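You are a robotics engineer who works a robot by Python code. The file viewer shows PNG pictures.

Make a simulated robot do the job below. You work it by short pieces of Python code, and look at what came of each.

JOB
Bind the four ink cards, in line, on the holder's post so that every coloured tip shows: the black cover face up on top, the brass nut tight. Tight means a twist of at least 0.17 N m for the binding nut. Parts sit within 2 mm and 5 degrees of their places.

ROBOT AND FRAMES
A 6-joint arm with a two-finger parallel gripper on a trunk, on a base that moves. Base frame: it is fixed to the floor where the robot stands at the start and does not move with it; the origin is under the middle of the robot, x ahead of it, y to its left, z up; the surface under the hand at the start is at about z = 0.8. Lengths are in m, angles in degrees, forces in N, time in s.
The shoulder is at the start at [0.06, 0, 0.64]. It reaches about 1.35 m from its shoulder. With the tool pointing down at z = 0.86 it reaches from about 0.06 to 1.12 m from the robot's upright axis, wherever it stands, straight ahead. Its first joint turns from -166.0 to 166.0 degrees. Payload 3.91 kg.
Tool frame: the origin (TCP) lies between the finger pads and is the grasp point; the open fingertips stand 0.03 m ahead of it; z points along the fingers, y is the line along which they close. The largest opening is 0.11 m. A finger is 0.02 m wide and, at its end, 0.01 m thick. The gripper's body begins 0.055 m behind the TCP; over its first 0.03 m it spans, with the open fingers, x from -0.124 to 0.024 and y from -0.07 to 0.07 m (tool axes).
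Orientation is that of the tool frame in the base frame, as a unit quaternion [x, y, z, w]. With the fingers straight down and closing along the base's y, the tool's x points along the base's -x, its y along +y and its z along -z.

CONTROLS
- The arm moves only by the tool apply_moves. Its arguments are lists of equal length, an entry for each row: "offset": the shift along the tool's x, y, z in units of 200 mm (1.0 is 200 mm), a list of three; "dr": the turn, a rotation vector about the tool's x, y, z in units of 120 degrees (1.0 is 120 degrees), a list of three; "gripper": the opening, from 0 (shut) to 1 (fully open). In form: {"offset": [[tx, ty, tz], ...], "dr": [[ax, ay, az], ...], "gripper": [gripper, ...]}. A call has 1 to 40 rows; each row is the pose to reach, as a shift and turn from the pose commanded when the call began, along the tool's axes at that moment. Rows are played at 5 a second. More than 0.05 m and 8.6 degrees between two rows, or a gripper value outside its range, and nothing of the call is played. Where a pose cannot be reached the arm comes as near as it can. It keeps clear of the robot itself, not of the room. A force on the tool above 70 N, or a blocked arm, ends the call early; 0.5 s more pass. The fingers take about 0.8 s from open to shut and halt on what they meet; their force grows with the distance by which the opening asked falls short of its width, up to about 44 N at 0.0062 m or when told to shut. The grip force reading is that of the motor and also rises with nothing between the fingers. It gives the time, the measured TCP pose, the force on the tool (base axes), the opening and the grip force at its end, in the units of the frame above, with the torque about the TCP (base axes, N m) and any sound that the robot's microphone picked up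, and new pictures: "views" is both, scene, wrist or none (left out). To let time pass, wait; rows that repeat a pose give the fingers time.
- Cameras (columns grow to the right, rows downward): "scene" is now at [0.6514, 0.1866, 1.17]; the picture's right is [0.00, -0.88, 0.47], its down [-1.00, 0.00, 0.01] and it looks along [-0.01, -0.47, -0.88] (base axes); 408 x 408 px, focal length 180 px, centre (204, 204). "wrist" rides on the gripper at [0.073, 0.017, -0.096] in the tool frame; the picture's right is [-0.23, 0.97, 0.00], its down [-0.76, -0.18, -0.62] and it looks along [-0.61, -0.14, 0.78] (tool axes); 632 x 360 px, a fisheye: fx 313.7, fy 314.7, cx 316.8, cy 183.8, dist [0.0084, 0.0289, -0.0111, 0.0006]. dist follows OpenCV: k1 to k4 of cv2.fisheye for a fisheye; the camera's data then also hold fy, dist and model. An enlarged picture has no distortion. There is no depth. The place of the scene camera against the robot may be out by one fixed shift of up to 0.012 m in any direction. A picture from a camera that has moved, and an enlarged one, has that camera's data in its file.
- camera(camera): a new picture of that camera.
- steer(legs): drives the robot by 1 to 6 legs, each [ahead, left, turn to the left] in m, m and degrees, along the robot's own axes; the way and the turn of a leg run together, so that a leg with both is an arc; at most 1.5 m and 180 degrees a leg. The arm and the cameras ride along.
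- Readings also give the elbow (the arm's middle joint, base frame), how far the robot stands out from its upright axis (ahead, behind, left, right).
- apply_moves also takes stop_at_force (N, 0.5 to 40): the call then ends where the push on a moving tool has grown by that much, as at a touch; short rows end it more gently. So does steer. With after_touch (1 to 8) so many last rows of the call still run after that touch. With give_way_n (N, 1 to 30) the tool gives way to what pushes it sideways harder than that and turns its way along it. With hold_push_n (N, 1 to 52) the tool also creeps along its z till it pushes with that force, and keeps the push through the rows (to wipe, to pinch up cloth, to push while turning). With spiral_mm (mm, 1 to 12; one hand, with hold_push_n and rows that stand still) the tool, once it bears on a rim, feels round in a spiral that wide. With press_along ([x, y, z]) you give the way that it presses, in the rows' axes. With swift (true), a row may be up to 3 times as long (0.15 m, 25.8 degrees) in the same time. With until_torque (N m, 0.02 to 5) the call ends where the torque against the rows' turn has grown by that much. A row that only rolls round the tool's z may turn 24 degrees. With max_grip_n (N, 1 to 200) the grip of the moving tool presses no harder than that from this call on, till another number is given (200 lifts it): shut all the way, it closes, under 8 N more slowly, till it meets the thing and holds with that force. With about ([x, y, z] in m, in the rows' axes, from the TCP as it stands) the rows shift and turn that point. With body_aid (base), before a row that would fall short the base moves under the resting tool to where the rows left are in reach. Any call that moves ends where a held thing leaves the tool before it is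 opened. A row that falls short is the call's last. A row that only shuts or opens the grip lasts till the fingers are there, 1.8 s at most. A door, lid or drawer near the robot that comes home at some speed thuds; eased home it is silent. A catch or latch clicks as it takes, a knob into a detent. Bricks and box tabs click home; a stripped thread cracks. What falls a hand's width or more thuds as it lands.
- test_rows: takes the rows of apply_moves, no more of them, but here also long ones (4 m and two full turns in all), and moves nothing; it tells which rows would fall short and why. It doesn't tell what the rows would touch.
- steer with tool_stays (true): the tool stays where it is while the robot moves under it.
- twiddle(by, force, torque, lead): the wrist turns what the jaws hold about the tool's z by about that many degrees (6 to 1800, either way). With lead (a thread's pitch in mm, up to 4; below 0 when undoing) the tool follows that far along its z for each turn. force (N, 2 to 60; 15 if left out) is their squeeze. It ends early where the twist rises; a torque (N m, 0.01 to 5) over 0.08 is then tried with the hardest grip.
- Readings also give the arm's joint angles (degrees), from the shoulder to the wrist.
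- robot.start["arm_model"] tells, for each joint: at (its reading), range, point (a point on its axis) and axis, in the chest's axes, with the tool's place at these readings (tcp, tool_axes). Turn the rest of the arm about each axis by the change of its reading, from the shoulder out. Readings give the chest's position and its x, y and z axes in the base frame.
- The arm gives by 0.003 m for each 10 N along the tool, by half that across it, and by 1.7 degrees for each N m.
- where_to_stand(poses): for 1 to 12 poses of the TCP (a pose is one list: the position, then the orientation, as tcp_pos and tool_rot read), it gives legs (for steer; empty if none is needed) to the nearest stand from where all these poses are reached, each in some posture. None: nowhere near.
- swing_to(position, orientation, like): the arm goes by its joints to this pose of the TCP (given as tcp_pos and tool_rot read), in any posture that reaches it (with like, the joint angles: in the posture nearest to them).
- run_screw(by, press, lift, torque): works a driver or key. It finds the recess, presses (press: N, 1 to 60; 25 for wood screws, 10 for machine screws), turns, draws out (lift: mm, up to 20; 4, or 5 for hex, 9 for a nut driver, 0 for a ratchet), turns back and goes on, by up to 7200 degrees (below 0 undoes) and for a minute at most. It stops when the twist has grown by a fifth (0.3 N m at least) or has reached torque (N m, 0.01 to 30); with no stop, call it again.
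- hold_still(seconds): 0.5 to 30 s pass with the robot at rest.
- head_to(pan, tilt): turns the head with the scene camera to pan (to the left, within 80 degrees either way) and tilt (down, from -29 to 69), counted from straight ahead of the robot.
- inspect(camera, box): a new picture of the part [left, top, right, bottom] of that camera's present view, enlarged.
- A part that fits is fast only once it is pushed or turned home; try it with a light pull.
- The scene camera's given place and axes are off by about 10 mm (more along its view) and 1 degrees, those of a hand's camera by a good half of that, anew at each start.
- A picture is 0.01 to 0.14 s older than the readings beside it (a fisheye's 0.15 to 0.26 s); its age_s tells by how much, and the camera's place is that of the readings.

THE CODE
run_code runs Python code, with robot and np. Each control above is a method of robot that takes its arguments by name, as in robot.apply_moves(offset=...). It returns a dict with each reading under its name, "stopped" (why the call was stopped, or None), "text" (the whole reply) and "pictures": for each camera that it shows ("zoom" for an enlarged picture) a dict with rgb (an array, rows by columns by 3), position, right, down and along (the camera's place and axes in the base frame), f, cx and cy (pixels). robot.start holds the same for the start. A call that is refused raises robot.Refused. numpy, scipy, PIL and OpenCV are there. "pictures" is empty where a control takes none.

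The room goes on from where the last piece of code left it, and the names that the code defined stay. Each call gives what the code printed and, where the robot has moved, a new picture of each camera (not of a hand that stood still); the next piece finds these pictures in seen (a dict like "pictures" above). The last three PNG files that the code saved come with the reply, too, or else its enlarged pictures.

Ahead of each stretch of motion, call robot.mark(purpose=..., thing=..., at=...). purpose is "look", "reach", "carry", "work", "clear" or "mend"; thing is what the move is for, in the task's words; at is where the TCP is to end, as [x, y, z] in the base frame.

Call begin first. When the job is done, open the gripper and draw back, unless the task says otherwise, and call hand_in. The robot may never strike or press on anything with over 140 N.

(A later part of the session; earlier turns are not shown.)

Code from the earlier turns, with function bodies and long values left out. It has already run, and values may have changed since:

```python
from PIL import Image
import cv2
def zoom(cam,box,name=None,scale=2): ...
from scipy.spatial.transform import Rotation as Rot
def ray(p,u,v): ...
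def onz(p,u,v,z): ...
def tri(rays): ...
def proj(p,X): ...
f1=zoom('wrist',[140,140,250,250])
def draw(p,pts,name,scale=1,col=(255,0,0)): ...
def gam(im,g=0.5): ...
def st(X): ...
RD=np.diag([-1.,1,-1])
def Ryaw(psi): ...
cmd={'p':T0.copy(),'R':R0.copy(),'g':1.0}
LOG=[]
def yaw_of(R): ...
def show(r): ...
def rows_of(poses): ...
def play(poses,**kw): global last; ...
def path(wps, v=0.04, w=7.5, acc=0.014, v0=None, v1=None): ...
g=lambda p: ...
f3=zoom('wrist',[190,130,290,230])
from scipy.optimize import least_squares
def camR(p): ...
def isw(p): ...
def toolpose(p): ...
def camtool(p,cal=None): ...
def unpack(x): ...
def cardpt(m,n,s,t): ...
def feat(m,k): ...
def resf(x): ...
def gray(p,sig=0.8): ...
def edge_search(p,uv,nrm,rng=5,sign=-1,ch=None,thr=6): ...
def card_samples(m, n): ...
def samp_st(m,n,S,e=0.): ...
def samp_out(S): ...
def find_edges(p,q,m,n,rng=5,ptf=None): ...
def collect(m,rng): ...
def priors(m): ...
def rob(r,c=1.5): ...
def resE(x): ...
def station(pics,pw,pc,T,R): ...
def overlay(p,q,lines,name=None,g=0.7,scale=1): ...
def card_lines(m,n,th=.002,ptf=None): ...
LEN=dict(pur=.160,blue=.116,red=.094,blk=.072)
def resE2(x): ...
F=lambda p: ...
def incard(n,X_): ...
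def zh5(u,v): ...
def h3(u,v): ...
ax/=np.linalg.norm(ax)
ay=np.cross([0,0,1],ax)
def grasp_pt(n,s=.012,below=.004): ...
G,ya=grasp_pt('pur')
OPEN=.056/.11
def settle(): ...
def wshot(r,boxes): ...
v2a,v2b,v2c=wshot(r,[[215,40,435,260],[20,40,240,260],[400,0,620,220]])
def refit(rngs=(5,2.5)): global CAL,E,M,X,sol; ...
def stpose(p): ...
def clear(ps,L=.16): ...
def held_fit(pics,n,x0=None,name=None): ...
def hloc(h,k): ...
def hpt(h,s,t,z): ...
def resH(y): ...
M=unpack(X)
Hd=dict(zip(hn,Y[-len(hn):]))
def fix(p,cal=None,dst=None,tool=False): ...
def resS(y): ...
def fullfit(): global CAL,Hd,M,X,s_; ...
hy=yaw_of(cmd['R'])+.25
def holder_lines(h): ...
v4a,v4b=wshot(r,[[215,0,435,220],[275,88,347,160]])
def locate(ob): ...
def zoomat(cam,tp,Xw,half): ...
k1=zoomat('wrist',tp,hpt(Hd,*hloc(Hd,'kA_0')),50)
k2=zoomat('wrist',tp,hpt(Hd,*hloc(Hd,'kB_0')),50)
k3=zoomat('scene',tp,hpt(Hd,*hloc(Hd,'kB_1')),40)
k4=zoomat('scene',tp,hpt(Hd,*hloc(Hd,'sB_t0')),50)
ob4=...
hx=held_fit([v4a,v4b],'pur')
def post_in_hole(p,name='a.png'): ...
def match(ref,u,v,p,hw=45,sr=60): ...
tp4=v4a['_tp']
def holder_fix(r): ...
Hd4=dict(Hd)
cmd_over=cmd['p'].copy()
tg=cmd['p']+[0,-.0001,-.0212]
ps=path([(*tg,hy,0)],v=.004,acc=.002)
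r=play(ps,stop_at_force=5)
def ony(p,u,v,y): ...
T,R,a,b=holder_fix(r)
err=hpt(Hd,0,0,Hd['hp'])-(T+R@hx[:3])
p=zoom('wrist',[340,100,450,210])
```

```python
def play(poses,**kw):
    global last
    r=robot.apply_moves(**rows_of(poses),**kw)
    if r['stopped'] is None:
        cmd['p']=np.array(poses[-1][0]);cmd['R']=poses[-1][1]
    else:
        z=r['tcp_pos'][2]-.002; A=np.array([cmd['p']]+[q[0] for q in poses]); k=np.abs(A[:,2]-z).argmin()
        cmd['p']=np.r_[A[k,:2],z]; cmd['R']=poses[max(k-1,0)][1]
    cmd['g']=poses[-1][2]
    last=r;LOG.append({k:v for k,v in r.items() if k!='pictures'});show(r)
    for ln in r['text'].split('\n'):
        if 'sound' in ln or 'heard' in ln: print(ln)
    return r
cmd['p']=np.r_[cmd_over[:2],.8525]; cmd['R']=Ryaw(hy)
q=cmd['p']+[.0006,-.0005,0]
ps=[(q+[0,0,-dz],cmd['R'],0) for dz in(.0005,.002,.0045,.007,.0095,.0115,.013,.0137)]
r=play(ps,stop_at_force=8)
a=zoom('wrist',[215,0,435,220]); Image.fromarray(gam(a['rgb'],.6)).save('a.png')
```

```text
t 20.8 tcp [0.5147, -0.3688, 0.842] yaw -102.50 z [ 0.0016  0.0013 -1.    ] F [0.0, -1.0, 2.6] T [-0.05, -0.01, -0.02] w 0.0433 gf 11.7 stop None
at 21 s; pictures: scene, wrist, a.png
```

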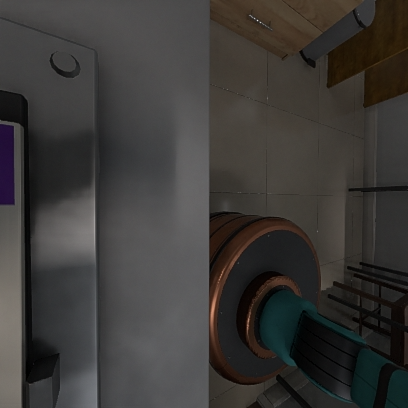

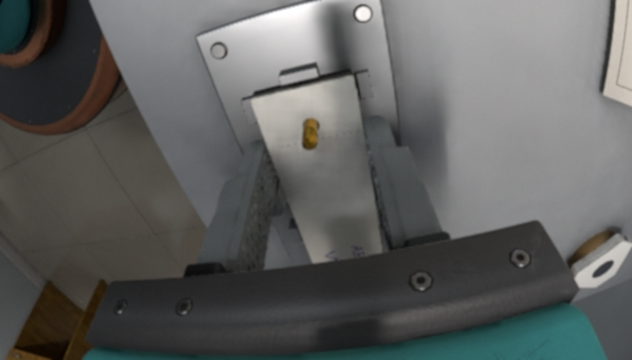

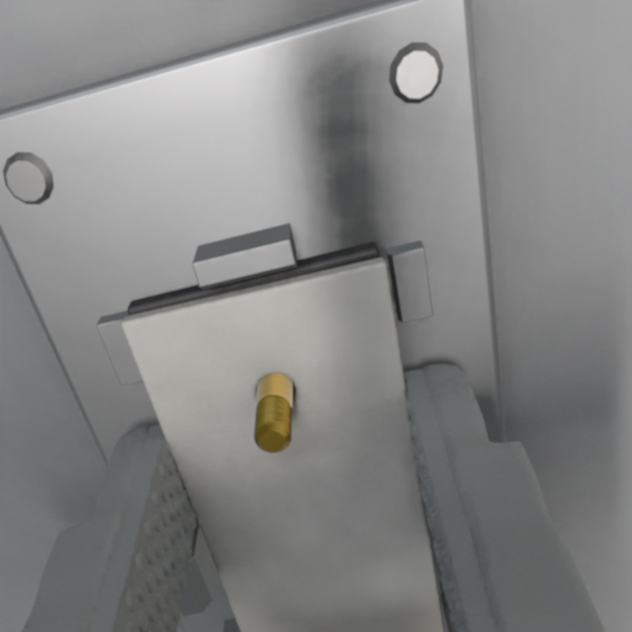

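```python
robot.mark(purpose='clear',thing='purple ink card',at=(cmd['p']+[0,0,.04]).tolist())
r=play([(cmd['p'],cmd['R'],OPEN)])
a,b=wshot(r,[[215,0,435,220],[275,88,347,160]])
hx2=held_fit([a,b],'pur',hx+[0,0,.002,0,0,0],'a.png'); print(a['_tp'][0],cmd['p'])
```

```text
t 21.4 tcp [0.5158, -0.3694, 0.8402] yaw -101.93 z [ 0.0003  0.0028 -1.    ] F [-0.1, -0.5, -0.1] T [-0.02, 0.01, 0.01] w 0.0563 gf 0.3 stop None
held pur hole [14.0607 -0.0865 27.4952] rot deg [0.2586 0.3297 0.6095] cost 7.4 46
[ 0.516  -0.3697  0.8399] [ 0.5161 -0.3694  0.8388]
at 21 s; pictures: scene, wrist, a.png
```

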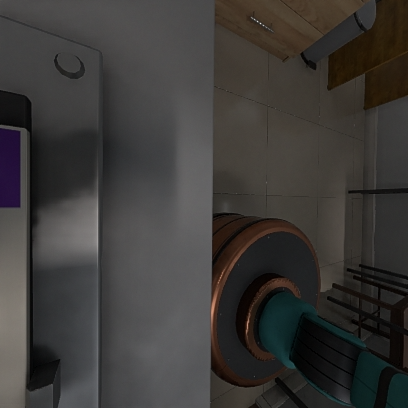

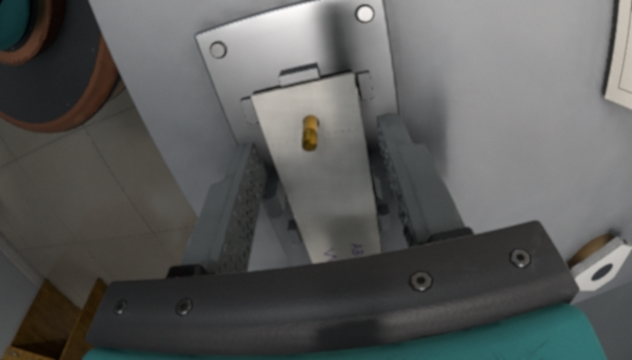

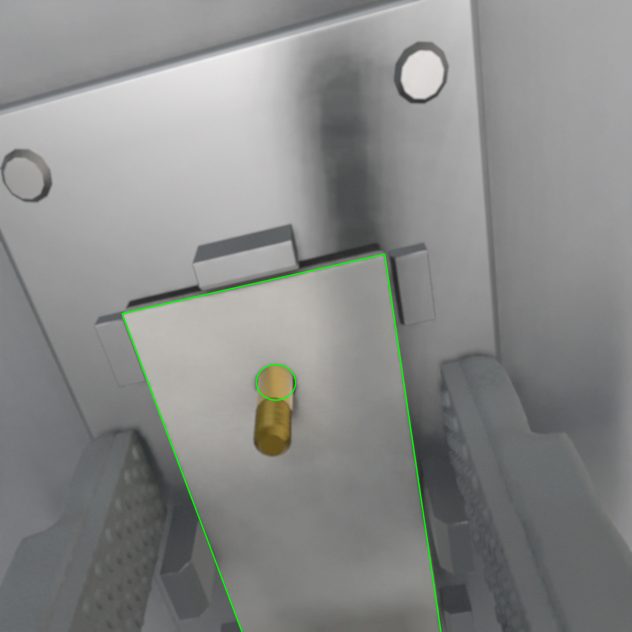

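```python
off_rack=G-stpose(v2a)[0]; print(off_rack)
def goto_card(n,label,s=.0125,below=.0044):
    G,ya=grasp_pt(n,s,below); c=cmd['p']; y0=yaw_of(cmd['R'])
    mid=(c+G)/2+[-.015,0,0]
    ps=path([(*(c+[0,0,.032]),y0,OPEN),(c[0]+.008,c[1]+.04,.895,y0+6,OPEN),(mid[0],mid[1],.905,(y0+ya)/2,OPEN),(G[0]-.008,G[1]-.03,.885,ya-4,OPEN),(*(G+[0,0,.018]),ya,OPEN),(*G,ya,OPEN)],v=.04,v0=.008,v1=.003)
    t=robot.test_rows(**rows_of(ps))['text']; print(len(ps),clear(ps,.05),t); assert clear(ps,.05)>.025 and 'every row' in t
    robot.mark(purpose='reach',thing=label,at=G.tolist())
    play(ps); r=settle()
    a,=wshot(r,[[215,20,435,240]])
    return G,ya,held_fit([a],n,[s,0,.03-below,0,0,0],'a.png')
G2,ya,hx=goto_card('or','orange ink card')
```

```text
[ 0.     -0.0001 -0.0018]
24 0.057526149992523166 every row is in reach
t 27.2 tcp [0.6212, 0.0122, 0.8391] yaw -10.78 z [-0.0042 -0.0016 -1.    ] F [-0.5, -0.8, 0.2] T [-0.02, 0.01, 0.03] w 0.0563 gf 0.0 stop None
t 27.7 tcp [0.6212, 0.0122, 0.8391] yaw -10.78 z [-0.0042 -0.0016 -1.    ] F [-0.2, 0.4, 0.0] T [-0.03, 0.04, 0.01] w 0.0563 gf 0.1 stop None
held or hole [10.222   1.2734 25.448 ] rot deg [-0.4691 -0.1574 -0.1587] cost 2.0 44
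at 28 s; pictures: scene, wrist, a.png
```

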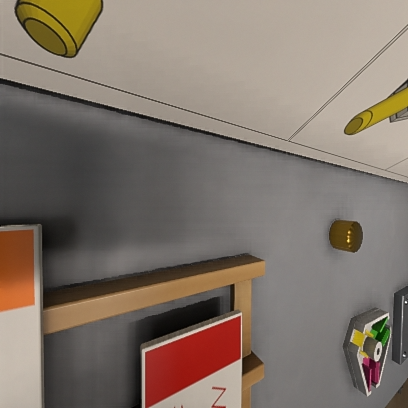

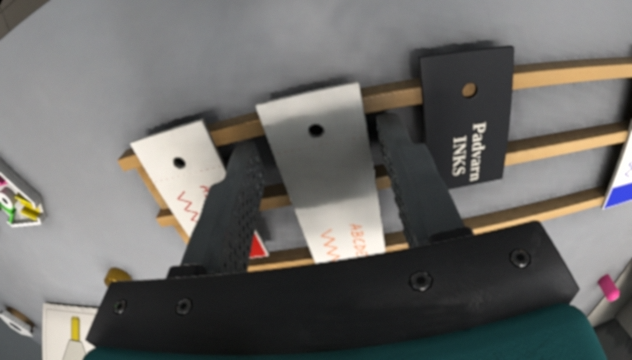

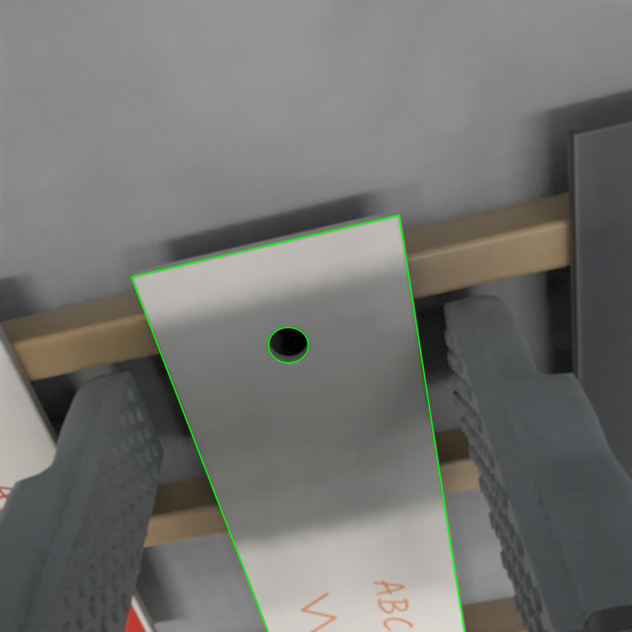

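```python
r5=last; pw=robot.camera(camera='wrist')['pictures']['wrist']; n5=zoom('scene',[312,203,380,271]); station([n5],pw,n5,r5['tcp_pos'],Rot.from_quat(r5['tool_rot']).as_matrix())
Image.fromarray(gam(n5['rgb'],.55)).resize((816,816),Image.BICUBIC).save('c.png')
def carry_card(n,label,G,ya,hx,zf):
    PP=cmd_over+ax*(hx[0]-.0135)+[0,0,.0025+hx[2]-.0253]; mid=(G+PP)/2+[-.02,0,0]
    ps=path([(*(G+[0,0,.02]),ya,0),(G[0]-.01,G[1]-.03,.885,ya-5,0),(mid[0],mid[1],.905,(ya+hy)/2,0),(PP[0]+.004,PP[1]+.022,.893,hy+3,0),(*(PP+[0,0,.012]),hy,0),(*PP,hy,0)],v=.04,v0=.006,v1=.003)
    ps=[(p,R_,0) for p,R_,g in ps]
    t=robot.test_rows(**rows_of(ps))['text']; print(len(ps),clear(ps,LEN[n]),t); assert clear(ps,LEN[n])>.02 and 'every row' in t
    r=play([(cmd['p'],cmd['R'],0)],max_grip_n=15); assert .039<r['gripper_width']<.046
    robot.mark(purpose='carry',thing=label,at=[PP[0],PP[1],zf])
    play(ps); r=settle()
    return check_over(r,n,np.r_[hx[0],0,hx[2],0,0,0])
def check_over(r,n,hx):
    T,R,a,b=holder_fix(r); hx=held_fit([a,b],n,hx,'a.png'); post_in_hole(b,'b.png')
    err=hpt(Hd,0,0,Hd['hp'])-(T+R@hx[:3]); print('post-hole',err*1000,'s,t',err@ax*1000,err@ay*1000); return T,hx,err
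T,hx,err=carry_card('or','orange ink card',G2,ya,hx,.843)
```

```text
24 0.04655006598588905 every row is in reach
t 28.9 tcp [0.6207, 0.0131, 0.8383] yaw -10.67 z [-0.0024 -0.0038 -1.    ] F [0.4, -0.1, 0.5] T [0.01, 0.01, 0.01] w 0.0432 gf 14.0 stop None
t 34.4 tcp [0.5145, -0.3669, 0.8634] yaw -101.93 z [-0.001   0.0044 -1.    ] F [0.2, 0.8, -0.4] T [0.04, 0.0, 0.0] w 0.0433 gf 13.5 stop None
t 34.9 tcp [0.5146, -0.3669, 0.8635] yaw -101.93 z [-0.001   0.0044 -1.    ] F [-0.1, -0.3, 0.2] T [0.01, 0.04, -0.01] w 0.0433 gf 13.3 stop None
['kB_0', 'nB_t0', 'kA_0', 'nA_t0', 'kB_1', 'sB_t1']
res [-0.3  0.4 -0.1 -0.7 -0.4 -0.   0.6  0.2  0.3 -0.  -0.5 -0.1  0.1  0.  -0.1  0.1 -0.3 -0. ] tool [ 0.5156 -0.3678  0.8635] -101.97 cmd-act [ 0.0006  0.0021 -0.0009]
held or hole [ 9.9569 -0.26   25.0148] rot deg [-0.445  -0.3601 -0.5826] cost 4.2 52
post-hole [ 1.5034  1.6931 -5.3202] s,t -1.9765088895565843 1.1045498283403006
at 35 s; pictures: scene, wrist, c.png, a.png, b.png
```

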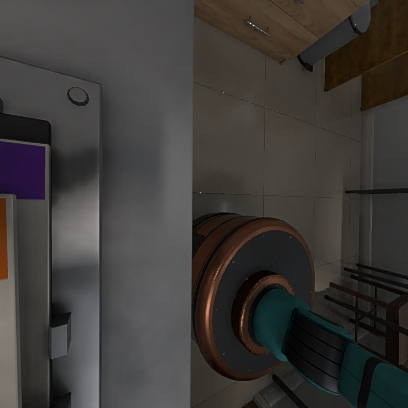

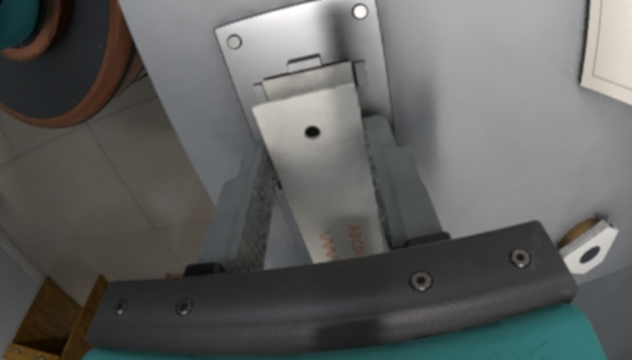

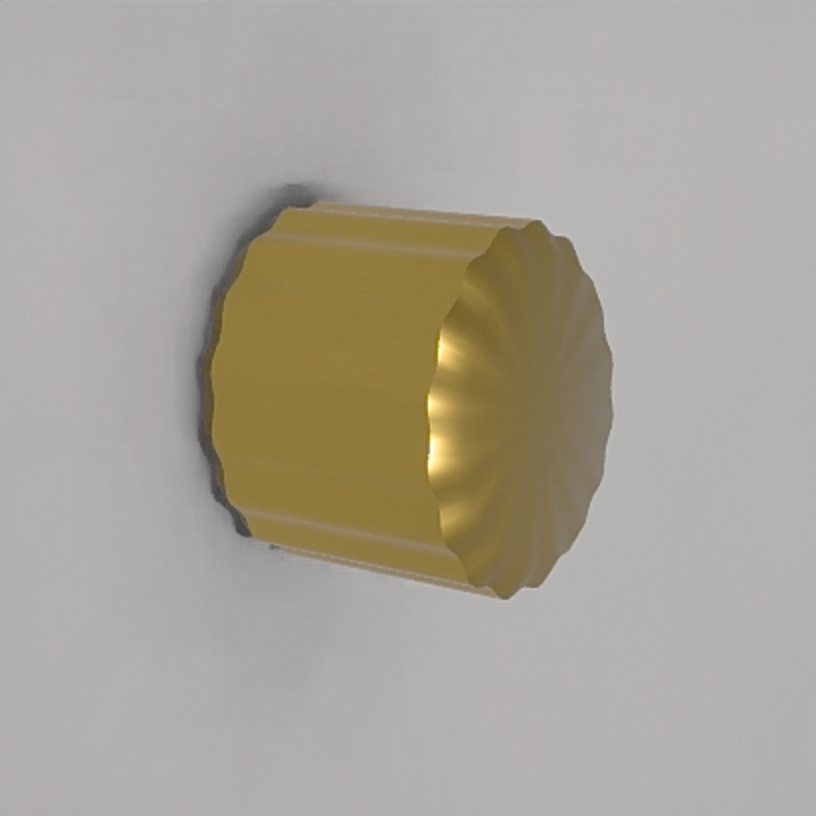

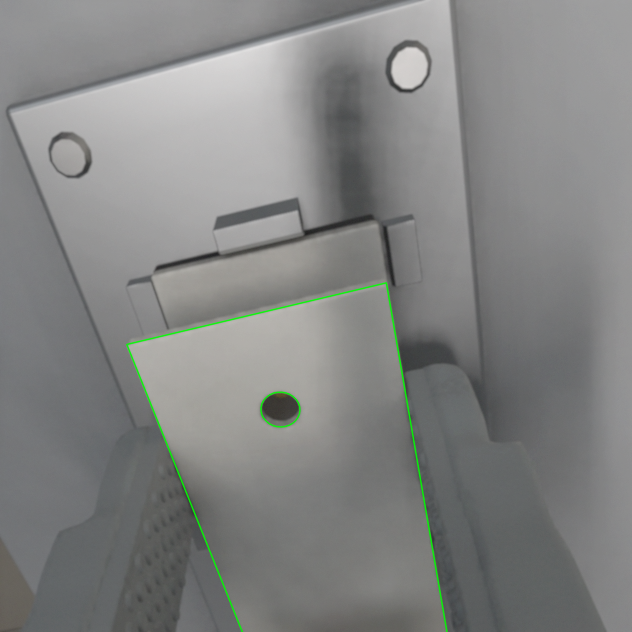

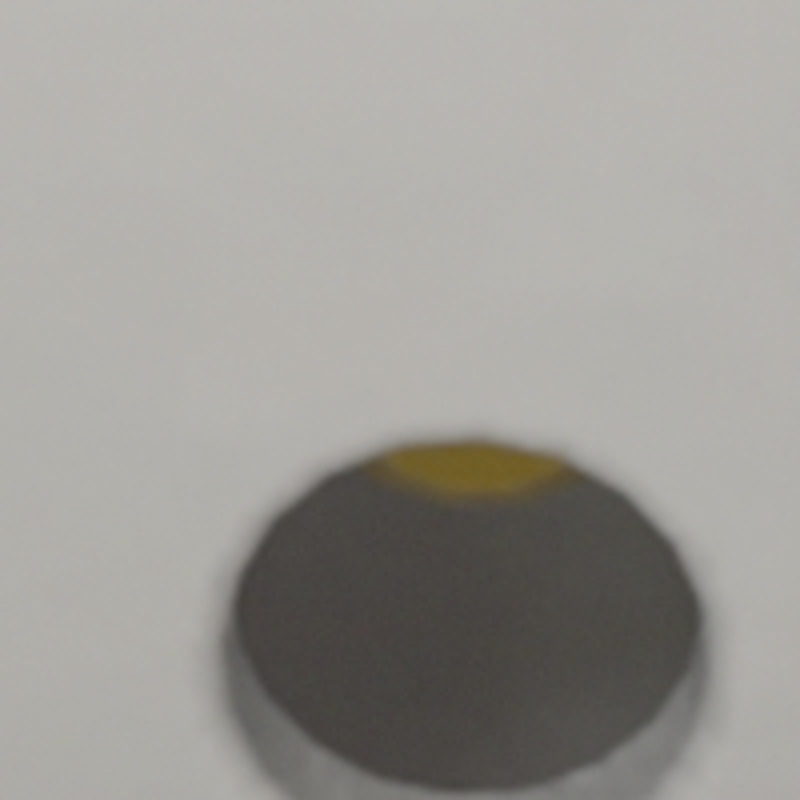

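```python
def nudge(n,hx,d,dyaw=0):
    play([(cmd['p']+np.array(d),Ryaw(yaw_of(cmd['R'])+dyaw),0)]); r=settle(); return check_over(r,n,hx)
T,hx,err=nudge('or',hx,[.0013,.0015,-.0017],-.8)
```

```text
t 35.5 tcp [0.5181, -0.3662, 0.8621] yaw -102.91 z [-0.0069  0.0022 -1.    ] F [0.0, -1.1, 0.5] T [0.0, 0.0, -0.03] w 0.0433 gf 13.5 stop None
t 36.0 tcp [0.5179, -0.3662, 0.8622] yaw -102.91 z [-0.0069  0.0022 -1.    ] F [0.6, 0.1, -0.6] T [0.02, 0.03, 0.03] w 0.0433 gf 13.0 stop None
['kB_0', 'nB_t0', 'kA_0', 'nA_t0', 'sB_t0', 'sB_t1']
res [-0.4  0.  -0.1 -0.5  0.  -0.2  0.3  0.5 -0.  -0.2 -0.1 -0.   0.3 -0.2 -0.1 -0.1  0.1 -0.1] tool [ 0.5182 -0.3659  0.862 ] -102.94 cmd-act [-0.0007  0.0017 -0.0011]
held or hole [ 9.8936 -0.2731 25.144 ] rot deg [-0.6647 -0.44   -0.5968] cost 6.4 55
post-hole [-1.1266 -0.1081 -3.6623] s,t 0.3475895384443188 -1.077029329932727
at 36 s; pictures: scene, wrist, a.png, b.png
```

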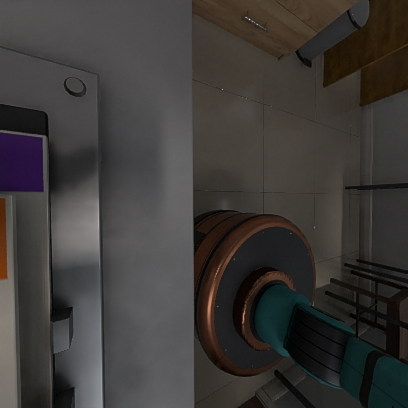

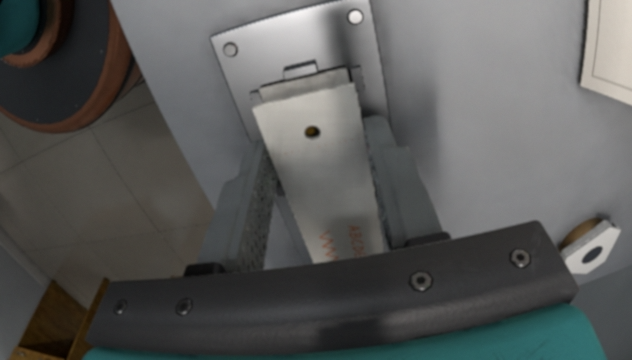

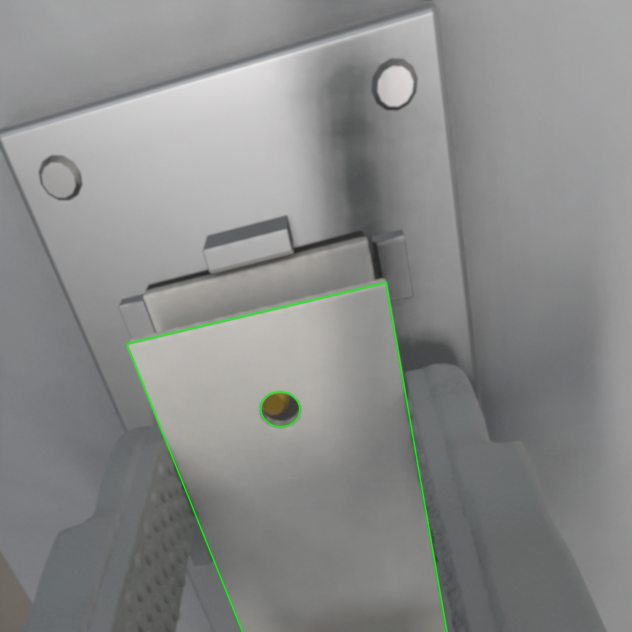

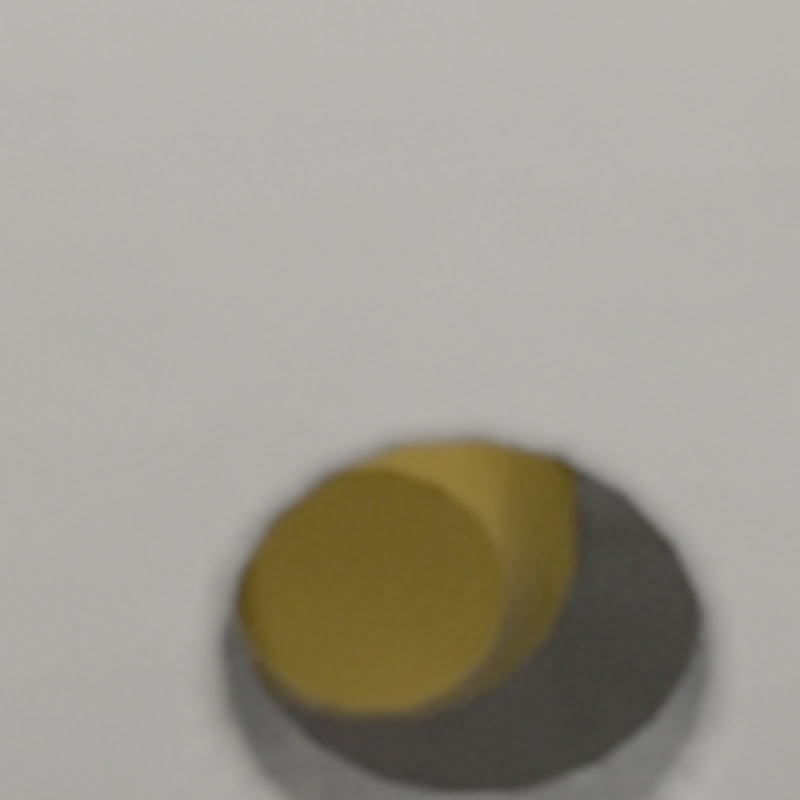

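```python
def slide(k,T,corr):
    dz=T[2]-(Hd['z']+.0025*k+.0305); q=cmd['p']+np.r_[corr,0]
    zs=np.r_[.0005,.002,np.linspace(.004,dz-.001,int(np.ceil((dz-.005)/.003))+1),dz]
    r=play([(q+[0,0,-z],cmd['R'],0) for z in zs],stop_at_force=9)
    a=zoom('wrist',[215,0,435,220]); Image.fromarray(gam(a['rgb'],.6)).save('a.png'); return r
r=slide(1,T,[-.0006,-.0001])
```

```text
t 38.2 tcp [0.518, -0.3654, 0.8511] yaw -102.91 z [-0.0069  0.0022 -1.    ] F [-1.4, 0.2, 0.4] T [0.0, -0.01, -0.02] w 0.0435 gf 13.5 stop stopped in row 9: the force on the tool changed by as much as was asked; the commanded pose now lies on the row's line, as far along as the tool got
at 38 s; pictures: scene, wrist, a.png
```

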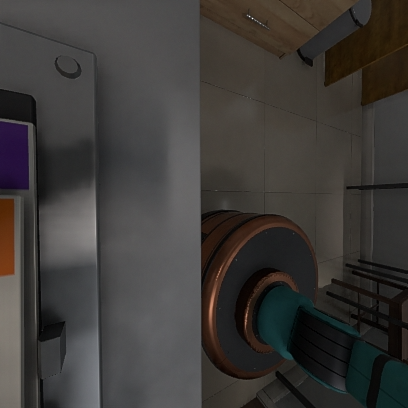

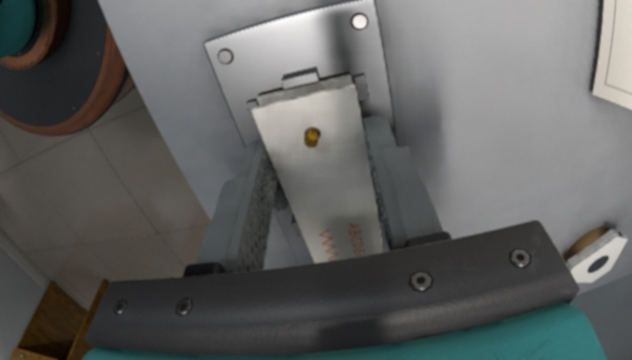

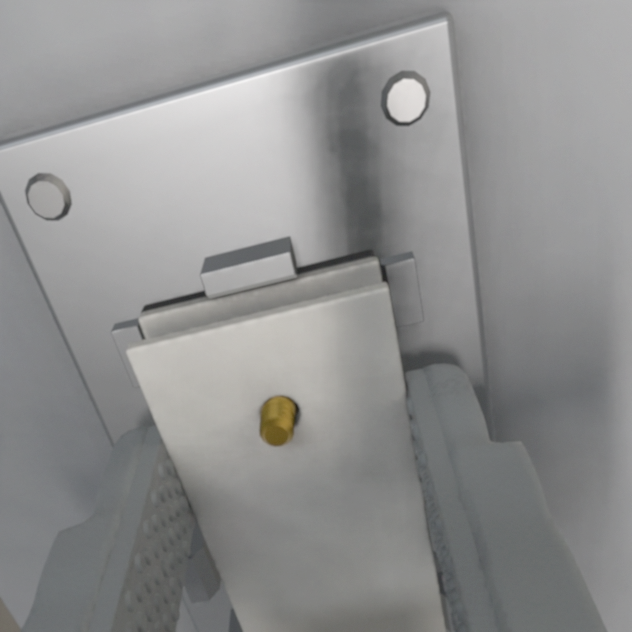

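```python
T,hx,err=check_over(r,'or',hx)
c=zoom('scene',[0,170,80,250]); c['_tp']=(T,Rot.from_quat(r['tool_rot']).as_matrix())
def held_pt(x):
    Rr=Rot.from_rotvec(x[3:]).as_matrix()@RD
    return lambda s,t:np.stack([np.asarray(s,float),np.asarray(t,float),0*np.asarray(s,float)],-1)@Rr.T+x[:3]
overlay(c,fix(c,tool=True),card_lines(M,'or',0,held_pt(hx)),'c.png',scale=2)
print(r['text'])
```

```text
['sB_t1']
res [ 0.   0.   0.   0.  -0.  -0.3  0.1 -0. ] tool [ 0.5175 -0.3651  0.8508] -102.93 cmd-act [-0.0006  0.0008 -0.0017]
held or hole [ 9.7592 -0.2648 24.3595] rot deg [ 0.217   2.0914 -0.4519] cost 12.3 51
post-hole [-0.4331 -0.7776  6.6993] s,t 0.8525061982055119 -0.2559116930261184
time: 38.2
tcp_pos: [0.518, -0.3654, 0.8511]
tool_rot: [0.782, 0.623, -0.002, -0.003]
contact_force: [-1.4, 0.2, 0.4]
ft_torque: [0.0, -0.01, -0.02]
gripper_width: 0.0435
finger_force: 13.5
joint angles: [38.7, 1.5, 0.0, 111.7, 0.1, 66.8, 64.1]
elbow: [0.1111, -0.0387, 1.2297]
joints allow a turn about the tool's z of: [100.0, -230.0]
robot x, y, heading: [0.003, 0.0007, -0.1]
stands out: [0.587, 0.305, 0.305, 0.491]
chest position: [0.0609, -0.0006, 0.6392]
chest axes: [[1.0, 0.0, -0.0026], [0.0, 1.0, 0.0014], [0.0026, -0.0014, 1.0]]
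head pan, tilt: [-28.2, 0.5]
stopped in row 9: the force on the tool changed by as much as was asked; the commanded pose now lies on the row's line, as far along as the tool got
at 38 s; pictures: a.png, b.png, c.png
```

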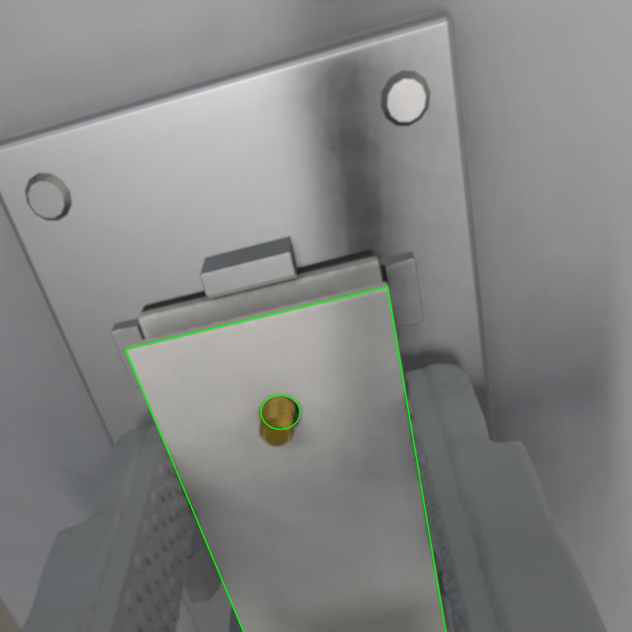

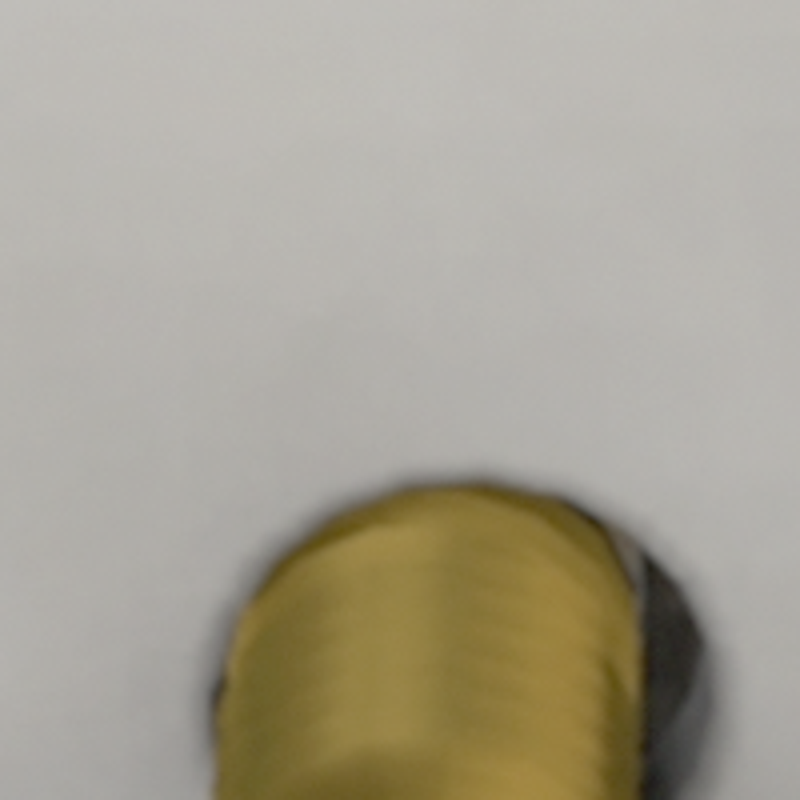

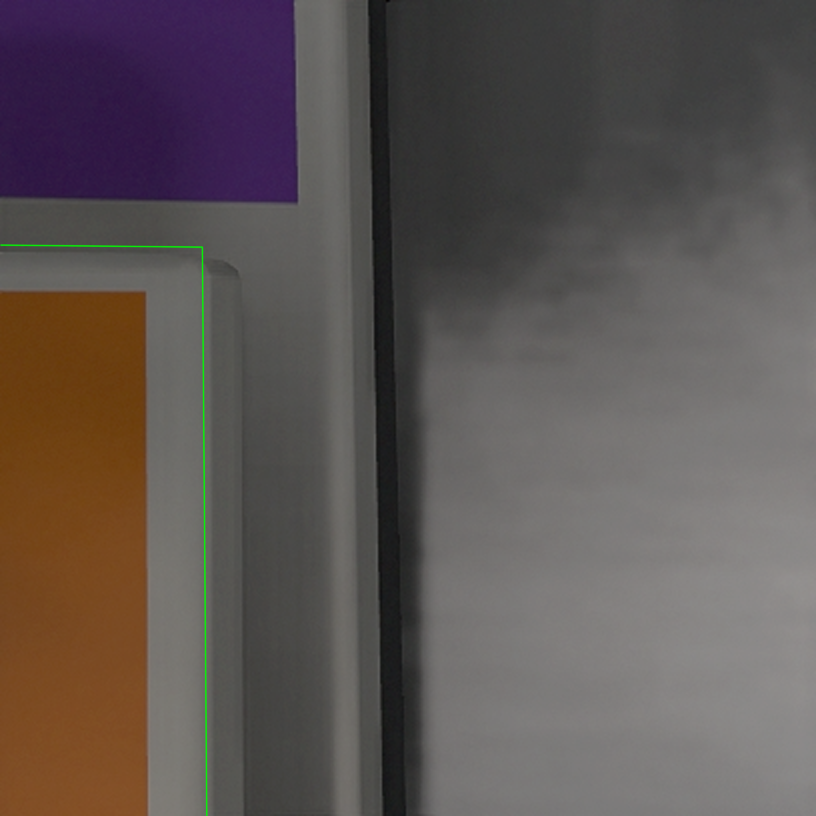

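```python
q=cmd['p']+[-.0007,-.0004,0]
r=play([(q+[0,0,-z],cmd['R'],0) for z in(.0002,.0015,.0035,.0055,.007,.0075)],stop_at_force=9)
a=zoom('wrist',[215,0,435,220]); Image.fromarray(gam(a['rgb'],.6)).save('a.png')
```

```text
t 39.6 tcp [0.5152, -0.3654, 0.845] yaw -102.75 z [ 0.0028 -0.0003 -1.    ] F [3.6, -1.6, 0.9] T [-0.11, -0.14, 0.15] w 0.0437 gf 13.4 stop None
at 40 s; pictures: scene, wrist, a.png
```

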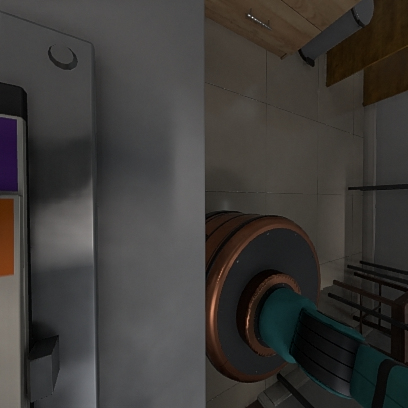

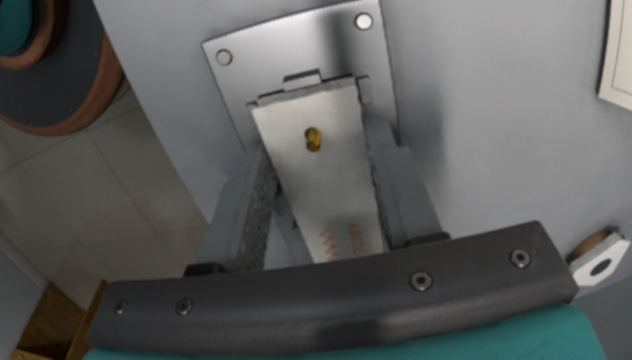

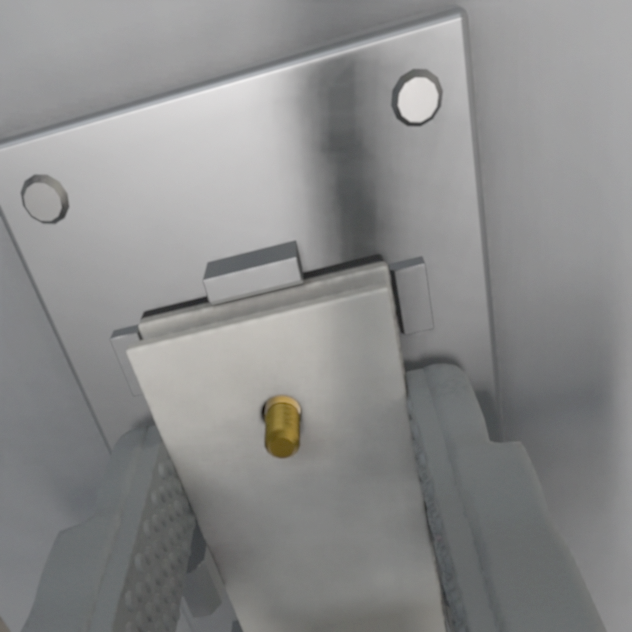

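```python
def release(n,label,k):
    robot.mark(purpose='clear',thing=label,at=(cmd['p']+[0,0,.04]).tolist())
    play([(cmd['p'],cmd['R'],OPEN)]); r=settle()
    a,b=wshot(r,[[215,0,435,220],[275,88,347,160]]); T,R=a['_tp']
    x=held_fit([a,b],n,np.r_[R.T@(hpt(Hd,0,0,.0025*(k+1))-T),0,0,0],'a.png'); print('top over back card',((T+R@x[:3])[2]-Hd['z'])*1000,'cmd',cmd['p'],'act',T)
release('or','orange ink card',1)
for L in LOG: print(L['time'],L['tcp_pos'],L['joint angles'])
```

```text
t 41.1 tcp [0.5152, -0.3653, 0.845] yaw -102.75 z [ 0.0028 -0.0003 -1.    ] F [0.2, 1.0, 0.2] T [0.03, 0.01, 0.01] w 0.0554 gf 0.1 stop None
t 41.7 tcp [0.5152, -0.3654, 0.8451] yaw -102.75 z [ 0.0028 -0.0003 -1.    ] F [-0.2, 0.1, 0.6] T [0.0, -0.02, 0.01] w 0.0554 gf 0.1 stop None
held or hole [10.079   0.1228 29.3352] rot deg [ 0.5301  0.428  -0.1141] cost 10.2 44
top over back card 5.761231150488322 cmd [ 0.5162 -0.3647  0.8416] act [ 0.5163 -0.3657  0.8449]
3.4 [0.6863, 0.1395, 0.9235] [-12.6, 5.0, 0.0, 99.8, -0.1, 75.1, 23.6]
6.2 [0.6497, 0.1503, 0.8384] [-14.4, 4.1, 0.0, 110.1, -0.2, 65.9, 25.1]
8.2 [0.6492, 0.15, 0.8385] [-14.4, 4.0, 0.0, 110.2, -0.3, 65.7, 25.1]
13.4 [0.5136, -0.3679, 0.9232] [39.2, -0.4, 0.0, 106.0, 0.2, 74.3, 63.1]
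15.9 [0.5175, -0.3705, 0.8642] [39.2, 1.5, 0.0, 110.4, 0.2, 68.1, 63.2]
16.9 [0.5157, -0.3694, 0.8616] [39.2, 1.2, 0.0, 110.8, 0.2, 67.9, 63.2]
19.0 [0.5155, -0.3691, 0.855] [39.2, 1.4, 0.0, 111.4, 0.2, 67.1, 63.2]
20.8 [0.5147, -0.3688, 0.842] [39.2, 1.9, 0.0, 112.3, 0.2, 65.7, 63.2]
21.4 [0.5158, -0.3694, 0.8402] [39.2, 2.0, 0.0, 112.3, 0.2, 65.7, 62.6]
27.2 [0.6212, 0.0122, 0.8391] [-1.3, -0.3, 0.0, 115.1, -0.1, 65.4, 12.0]
28.9 [0.6207, 0.0131, 0.8383] [-1.4, -0.4, 0.0, 115.1, -0.2, 65.2, 12.1]
34.4 [0.5145, -0.3669, 0.8634] [39.0, 1.1, 0.0, 110.7, 0.0, 68.1, 62.8]
35.5 [0.5181, -0.3662, 0.8621] [38.7, 1.3, 0.0, 110.7, 0.0, 68.1, 64.1]
38.2 [0.518, -0.3654, 0.8511] [38.7, 1.5, 0.0, 111.7, 0.1, 66.8, 64.1]
39.6 [0.5152, -0.3654, 0.845] [38.8, 1.5, 0.0, 112.4, 0.1, 65.9, 63.9]
41.1 [0.5152, -0.3653, 0.845] [38.8, 1.5, 0.0, 112.3, 0.1, 65.9, 63.8]
at 42 s; pictures: scene, wrist, a.png
```

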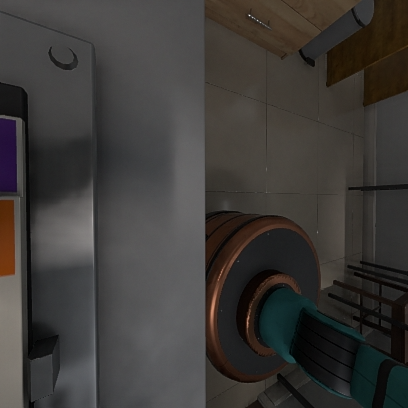

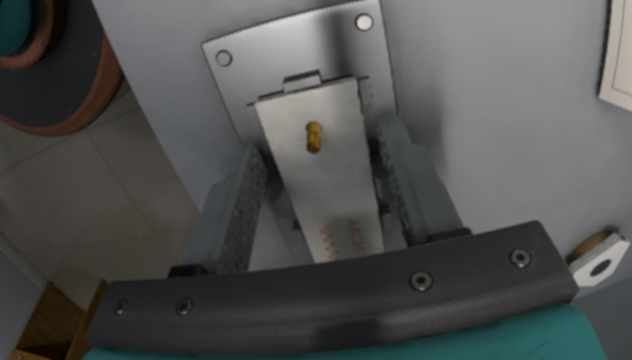

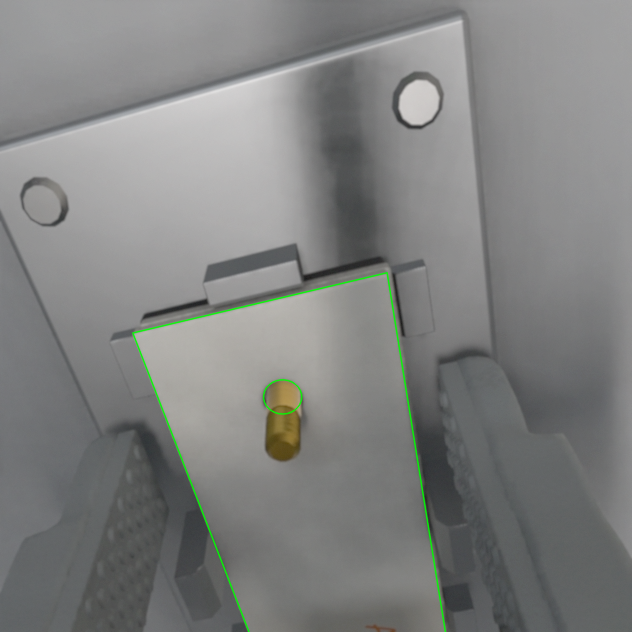

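```python
G3,ya,hx=goto_card('blue','blue ink card',s=.013,below=.0042)
```

```text
26 0.0639823948057289 every row is in reach
t 47.9 tcp [0.6619, 0.2176, 0.8387] yaw -10.78 z [ 0.002  -0.0002 -1.    ] F [0.0, -0.6, 0.4] T [0.0, 0.06, -0.02] w 0.0554 gf 0.1 stop None
t 48.4 tcp [0.6619, 0.2177, 0.8387] yaw -10.78 z [ 0.002  -0.0002 -1.    ] F [-0.4, -0.9, 0.4] T [0.0, -0.03, -0.01] w 0.0554 gf 0.0 stop None
held blue hole [12.4985  0.3004 25.0334] rot deg [-0.1047  0.1716 -0.1927] cost 1.9 47
at 48 s; pictures: scene, wrist, a.png
```

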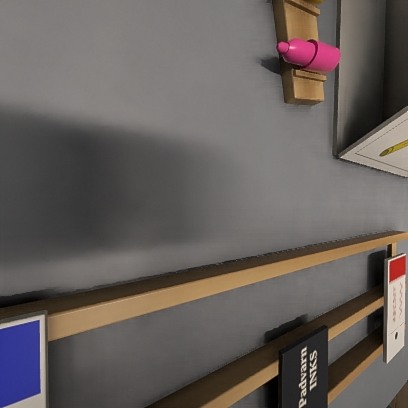

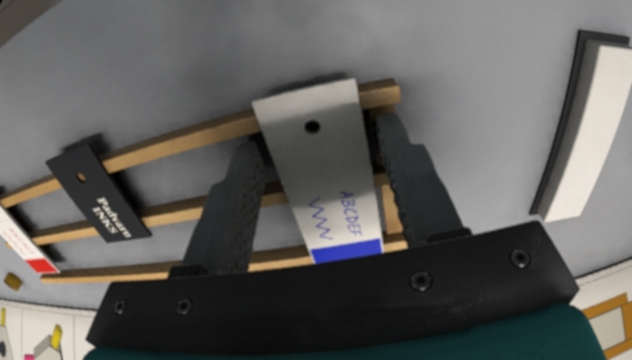

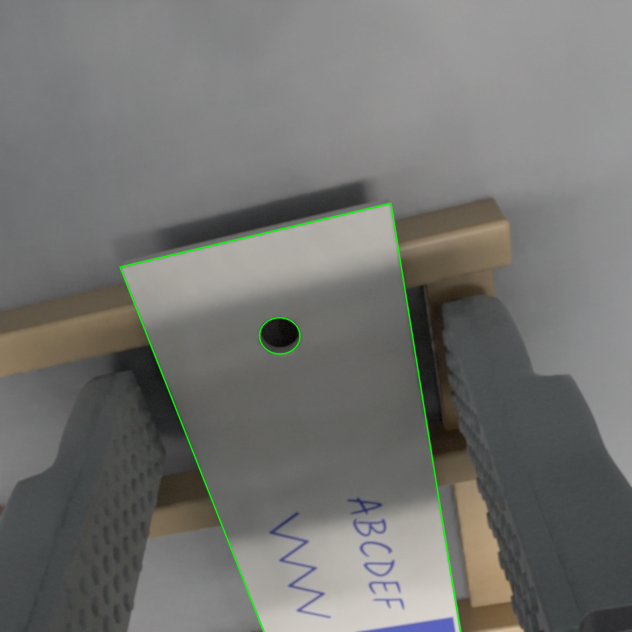

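```python
cmd_over[:2]=[.5160,-.3680]; hy=-102.45
T,hx,err=carry_card('blue','blue ink card',G3,ya,hx,.8455)
```

```text
27 0.0657310502291593 every row is in reach
t 49.6 tcp [0.6619, 0.2174, 0.8389] yaw -10.78 z [ 0.  0. -1.] F [-0.8, 0.0, 1.0] T [0.01, 0.0, 0.02] w 0.0436 gf 11.9 stop None
t 56.0 tcp [0.5163, -0.3682, 0.8641] yaw -102.18 z [-0.0003 -0.0028 -1.    ] F [0.7, 0.1, -0.3] T [-0.03, -0.01, 0.0] w 0.0434 gf 12.4 stop None
t 56.5 tcp [0.5163, -0.3683, 0.8641] yaw -102.18 z [-0.0003 -0.0028 -1.    ] F [0.3, 0.2, 0.9] T [-0.02, -0.01, 0.01] w 0.0434 gf 12.7 stop None
['kB_0', 'nB_t0', 'kA_0', 'nA_t0', 'kB_1', 'sB_t0', 'sB_t1']
res [-0.3  0.4 -0.3 -0.5 -0.4 -0.1  0.8  0.2  0.3  0.1 -0.4 -0.2 -0.2 -0.   0.7 -0.1 -0.5 -0.2  0.2 -0.4] tool [ 0.5166 -0.3679  0.8633] -102.33 cmd-act [-0.0004  0.0008 -0.0012]
held blue hole [12.622  -0.1539 25.4674] rot deg [-0.3914 -0.1559 -0.2591] cost 6.3 56
post-hole [-0.2353 -0.7341 -4.6772] s,t 0.767534198617426 -0.07206967504540295
at 56 s; pictures: scene, wrist, a.png, b.png
```

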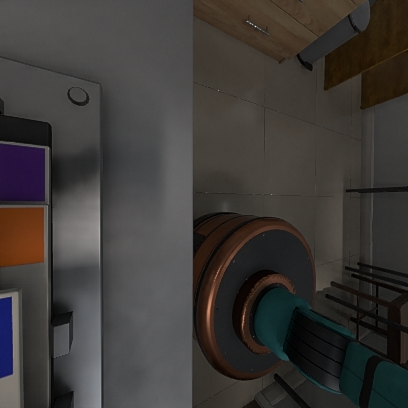

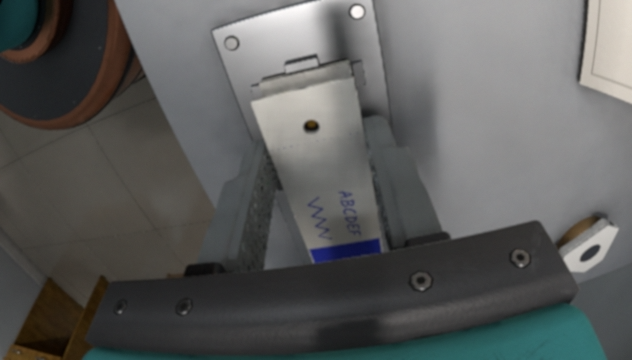

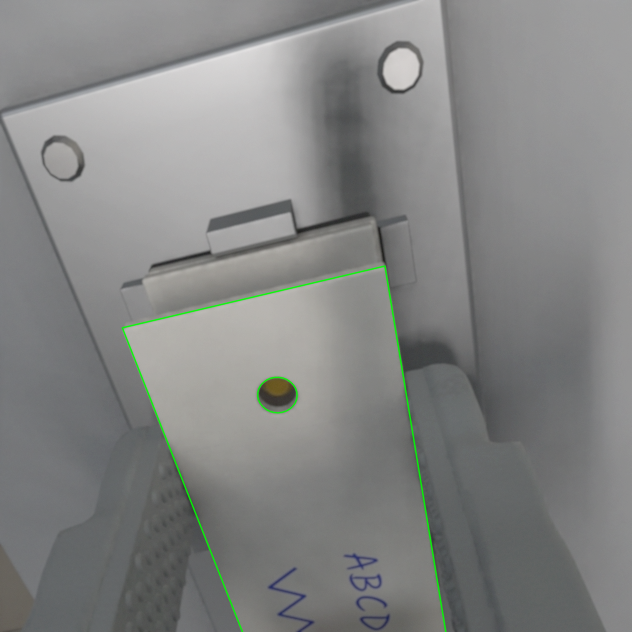

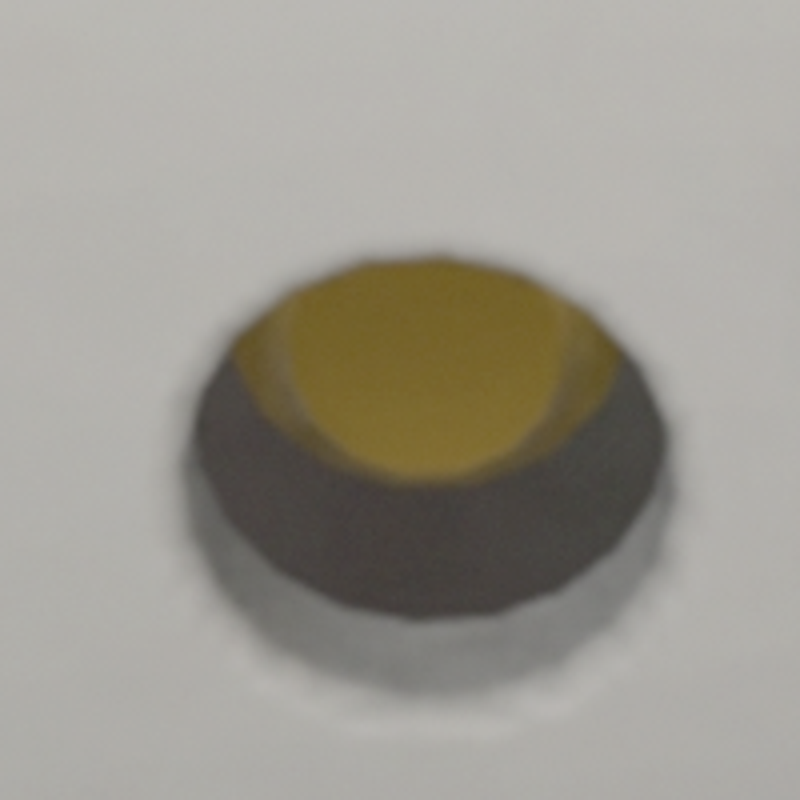

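```python
r=slide(2,T,[0,-.0009])
if r['stopped'] is None: release('blue','blue ink card',2)
```

```text
t 58.8 tcp [0.5155, -0.37, 0.851] yaw -102.18 z [-0.0003 -0.0028 -1.    ] F [0.3, -0.2, -0.4] T [0.0, 0.02, -0.01] w 0.0431 gf 12.1 stop stopped in row 9: the force on the tool changed by as much as was asked; the commanded pose now lies on the row's line, as far along as the tool got
at 59 s; pictures: scene, wrist, a.png
```

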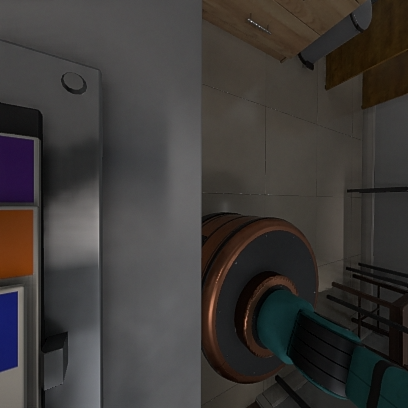

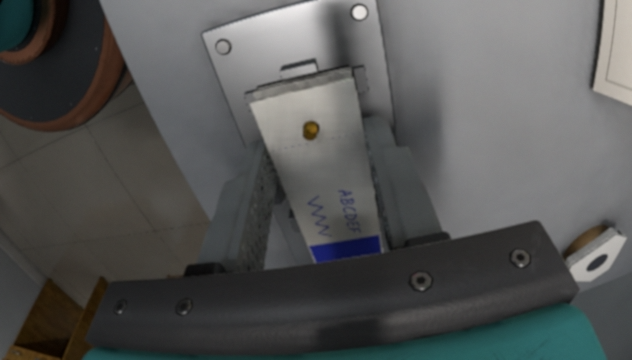

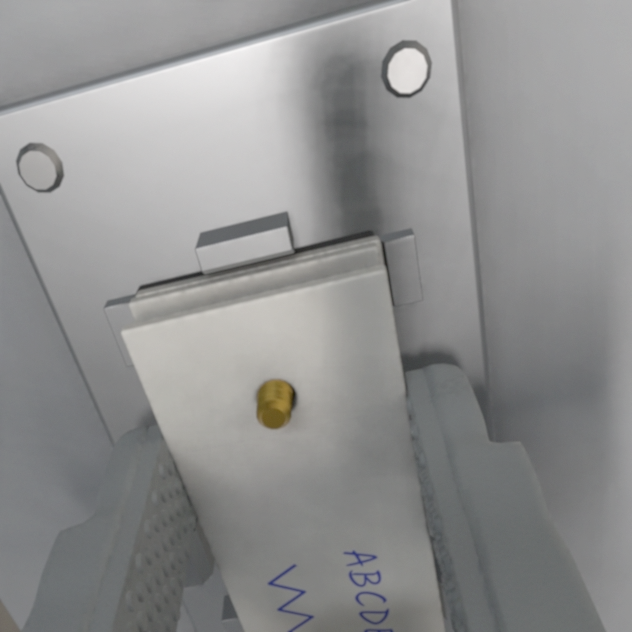

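```python
def post_top(p,guess,z=None,rtop=.00195,name=None):
    # fit the post's flat top (a circle at tool depth z) to edges
    q=fix(p,tool=True); c=np.array(guess,float); u=np.linspace(0,2*np.pi,36,endpoint=False)
    ring=lambda c,rr:np.stack([c[0]+rr*np.cos(u),c[1]+rr*np.sin(u),c[2]+0*u],1)
    for rng in (7,4):
        uv=proj(q,ring(c,rtop)); nr=uv-proj(q,c); nr/=np.linalg.norm(nr,axis=1)[:,None]
        e_,ok=edge_search(p,uv,nr,rng,sign=0,ch=0,thr=1.)
        s=least_squares(lambda y:rob(((proj(q,ring(np.r_[y[:2],c[2]],y[2]))-e_)*nr).sum(1)[ok]),np.r_[c[:2],rtop],x_scale=.001); c[:2]=s.x[:2]
    if name: overlay(p,q,[ring(c,s.x[2])],name,g=.6)
    return c,s.x[2]
a,b=wshot(r,[[215,0,435,220],[275,88,347,160]])
hx=held_fit([a,b],'blue',hx,'a.png')
Image.fromarray(gam(b['rgb'],.55)[240:460,205:425]).resize((880,880),Image.BICUBIC).save('b.png'); print(a['_tp'][0],cmd['p'])
```

```text
held blue hole [12.8035 -0.2424 24.7298] rot deg [-0.5172  2.6561 -0.2046] cost 11.1 49
[ 0.5164 -0.3697  0.8512] [ 0.5162 -0.3679  0.849 ]
at 59 s; pictures: a.png, b.png
```

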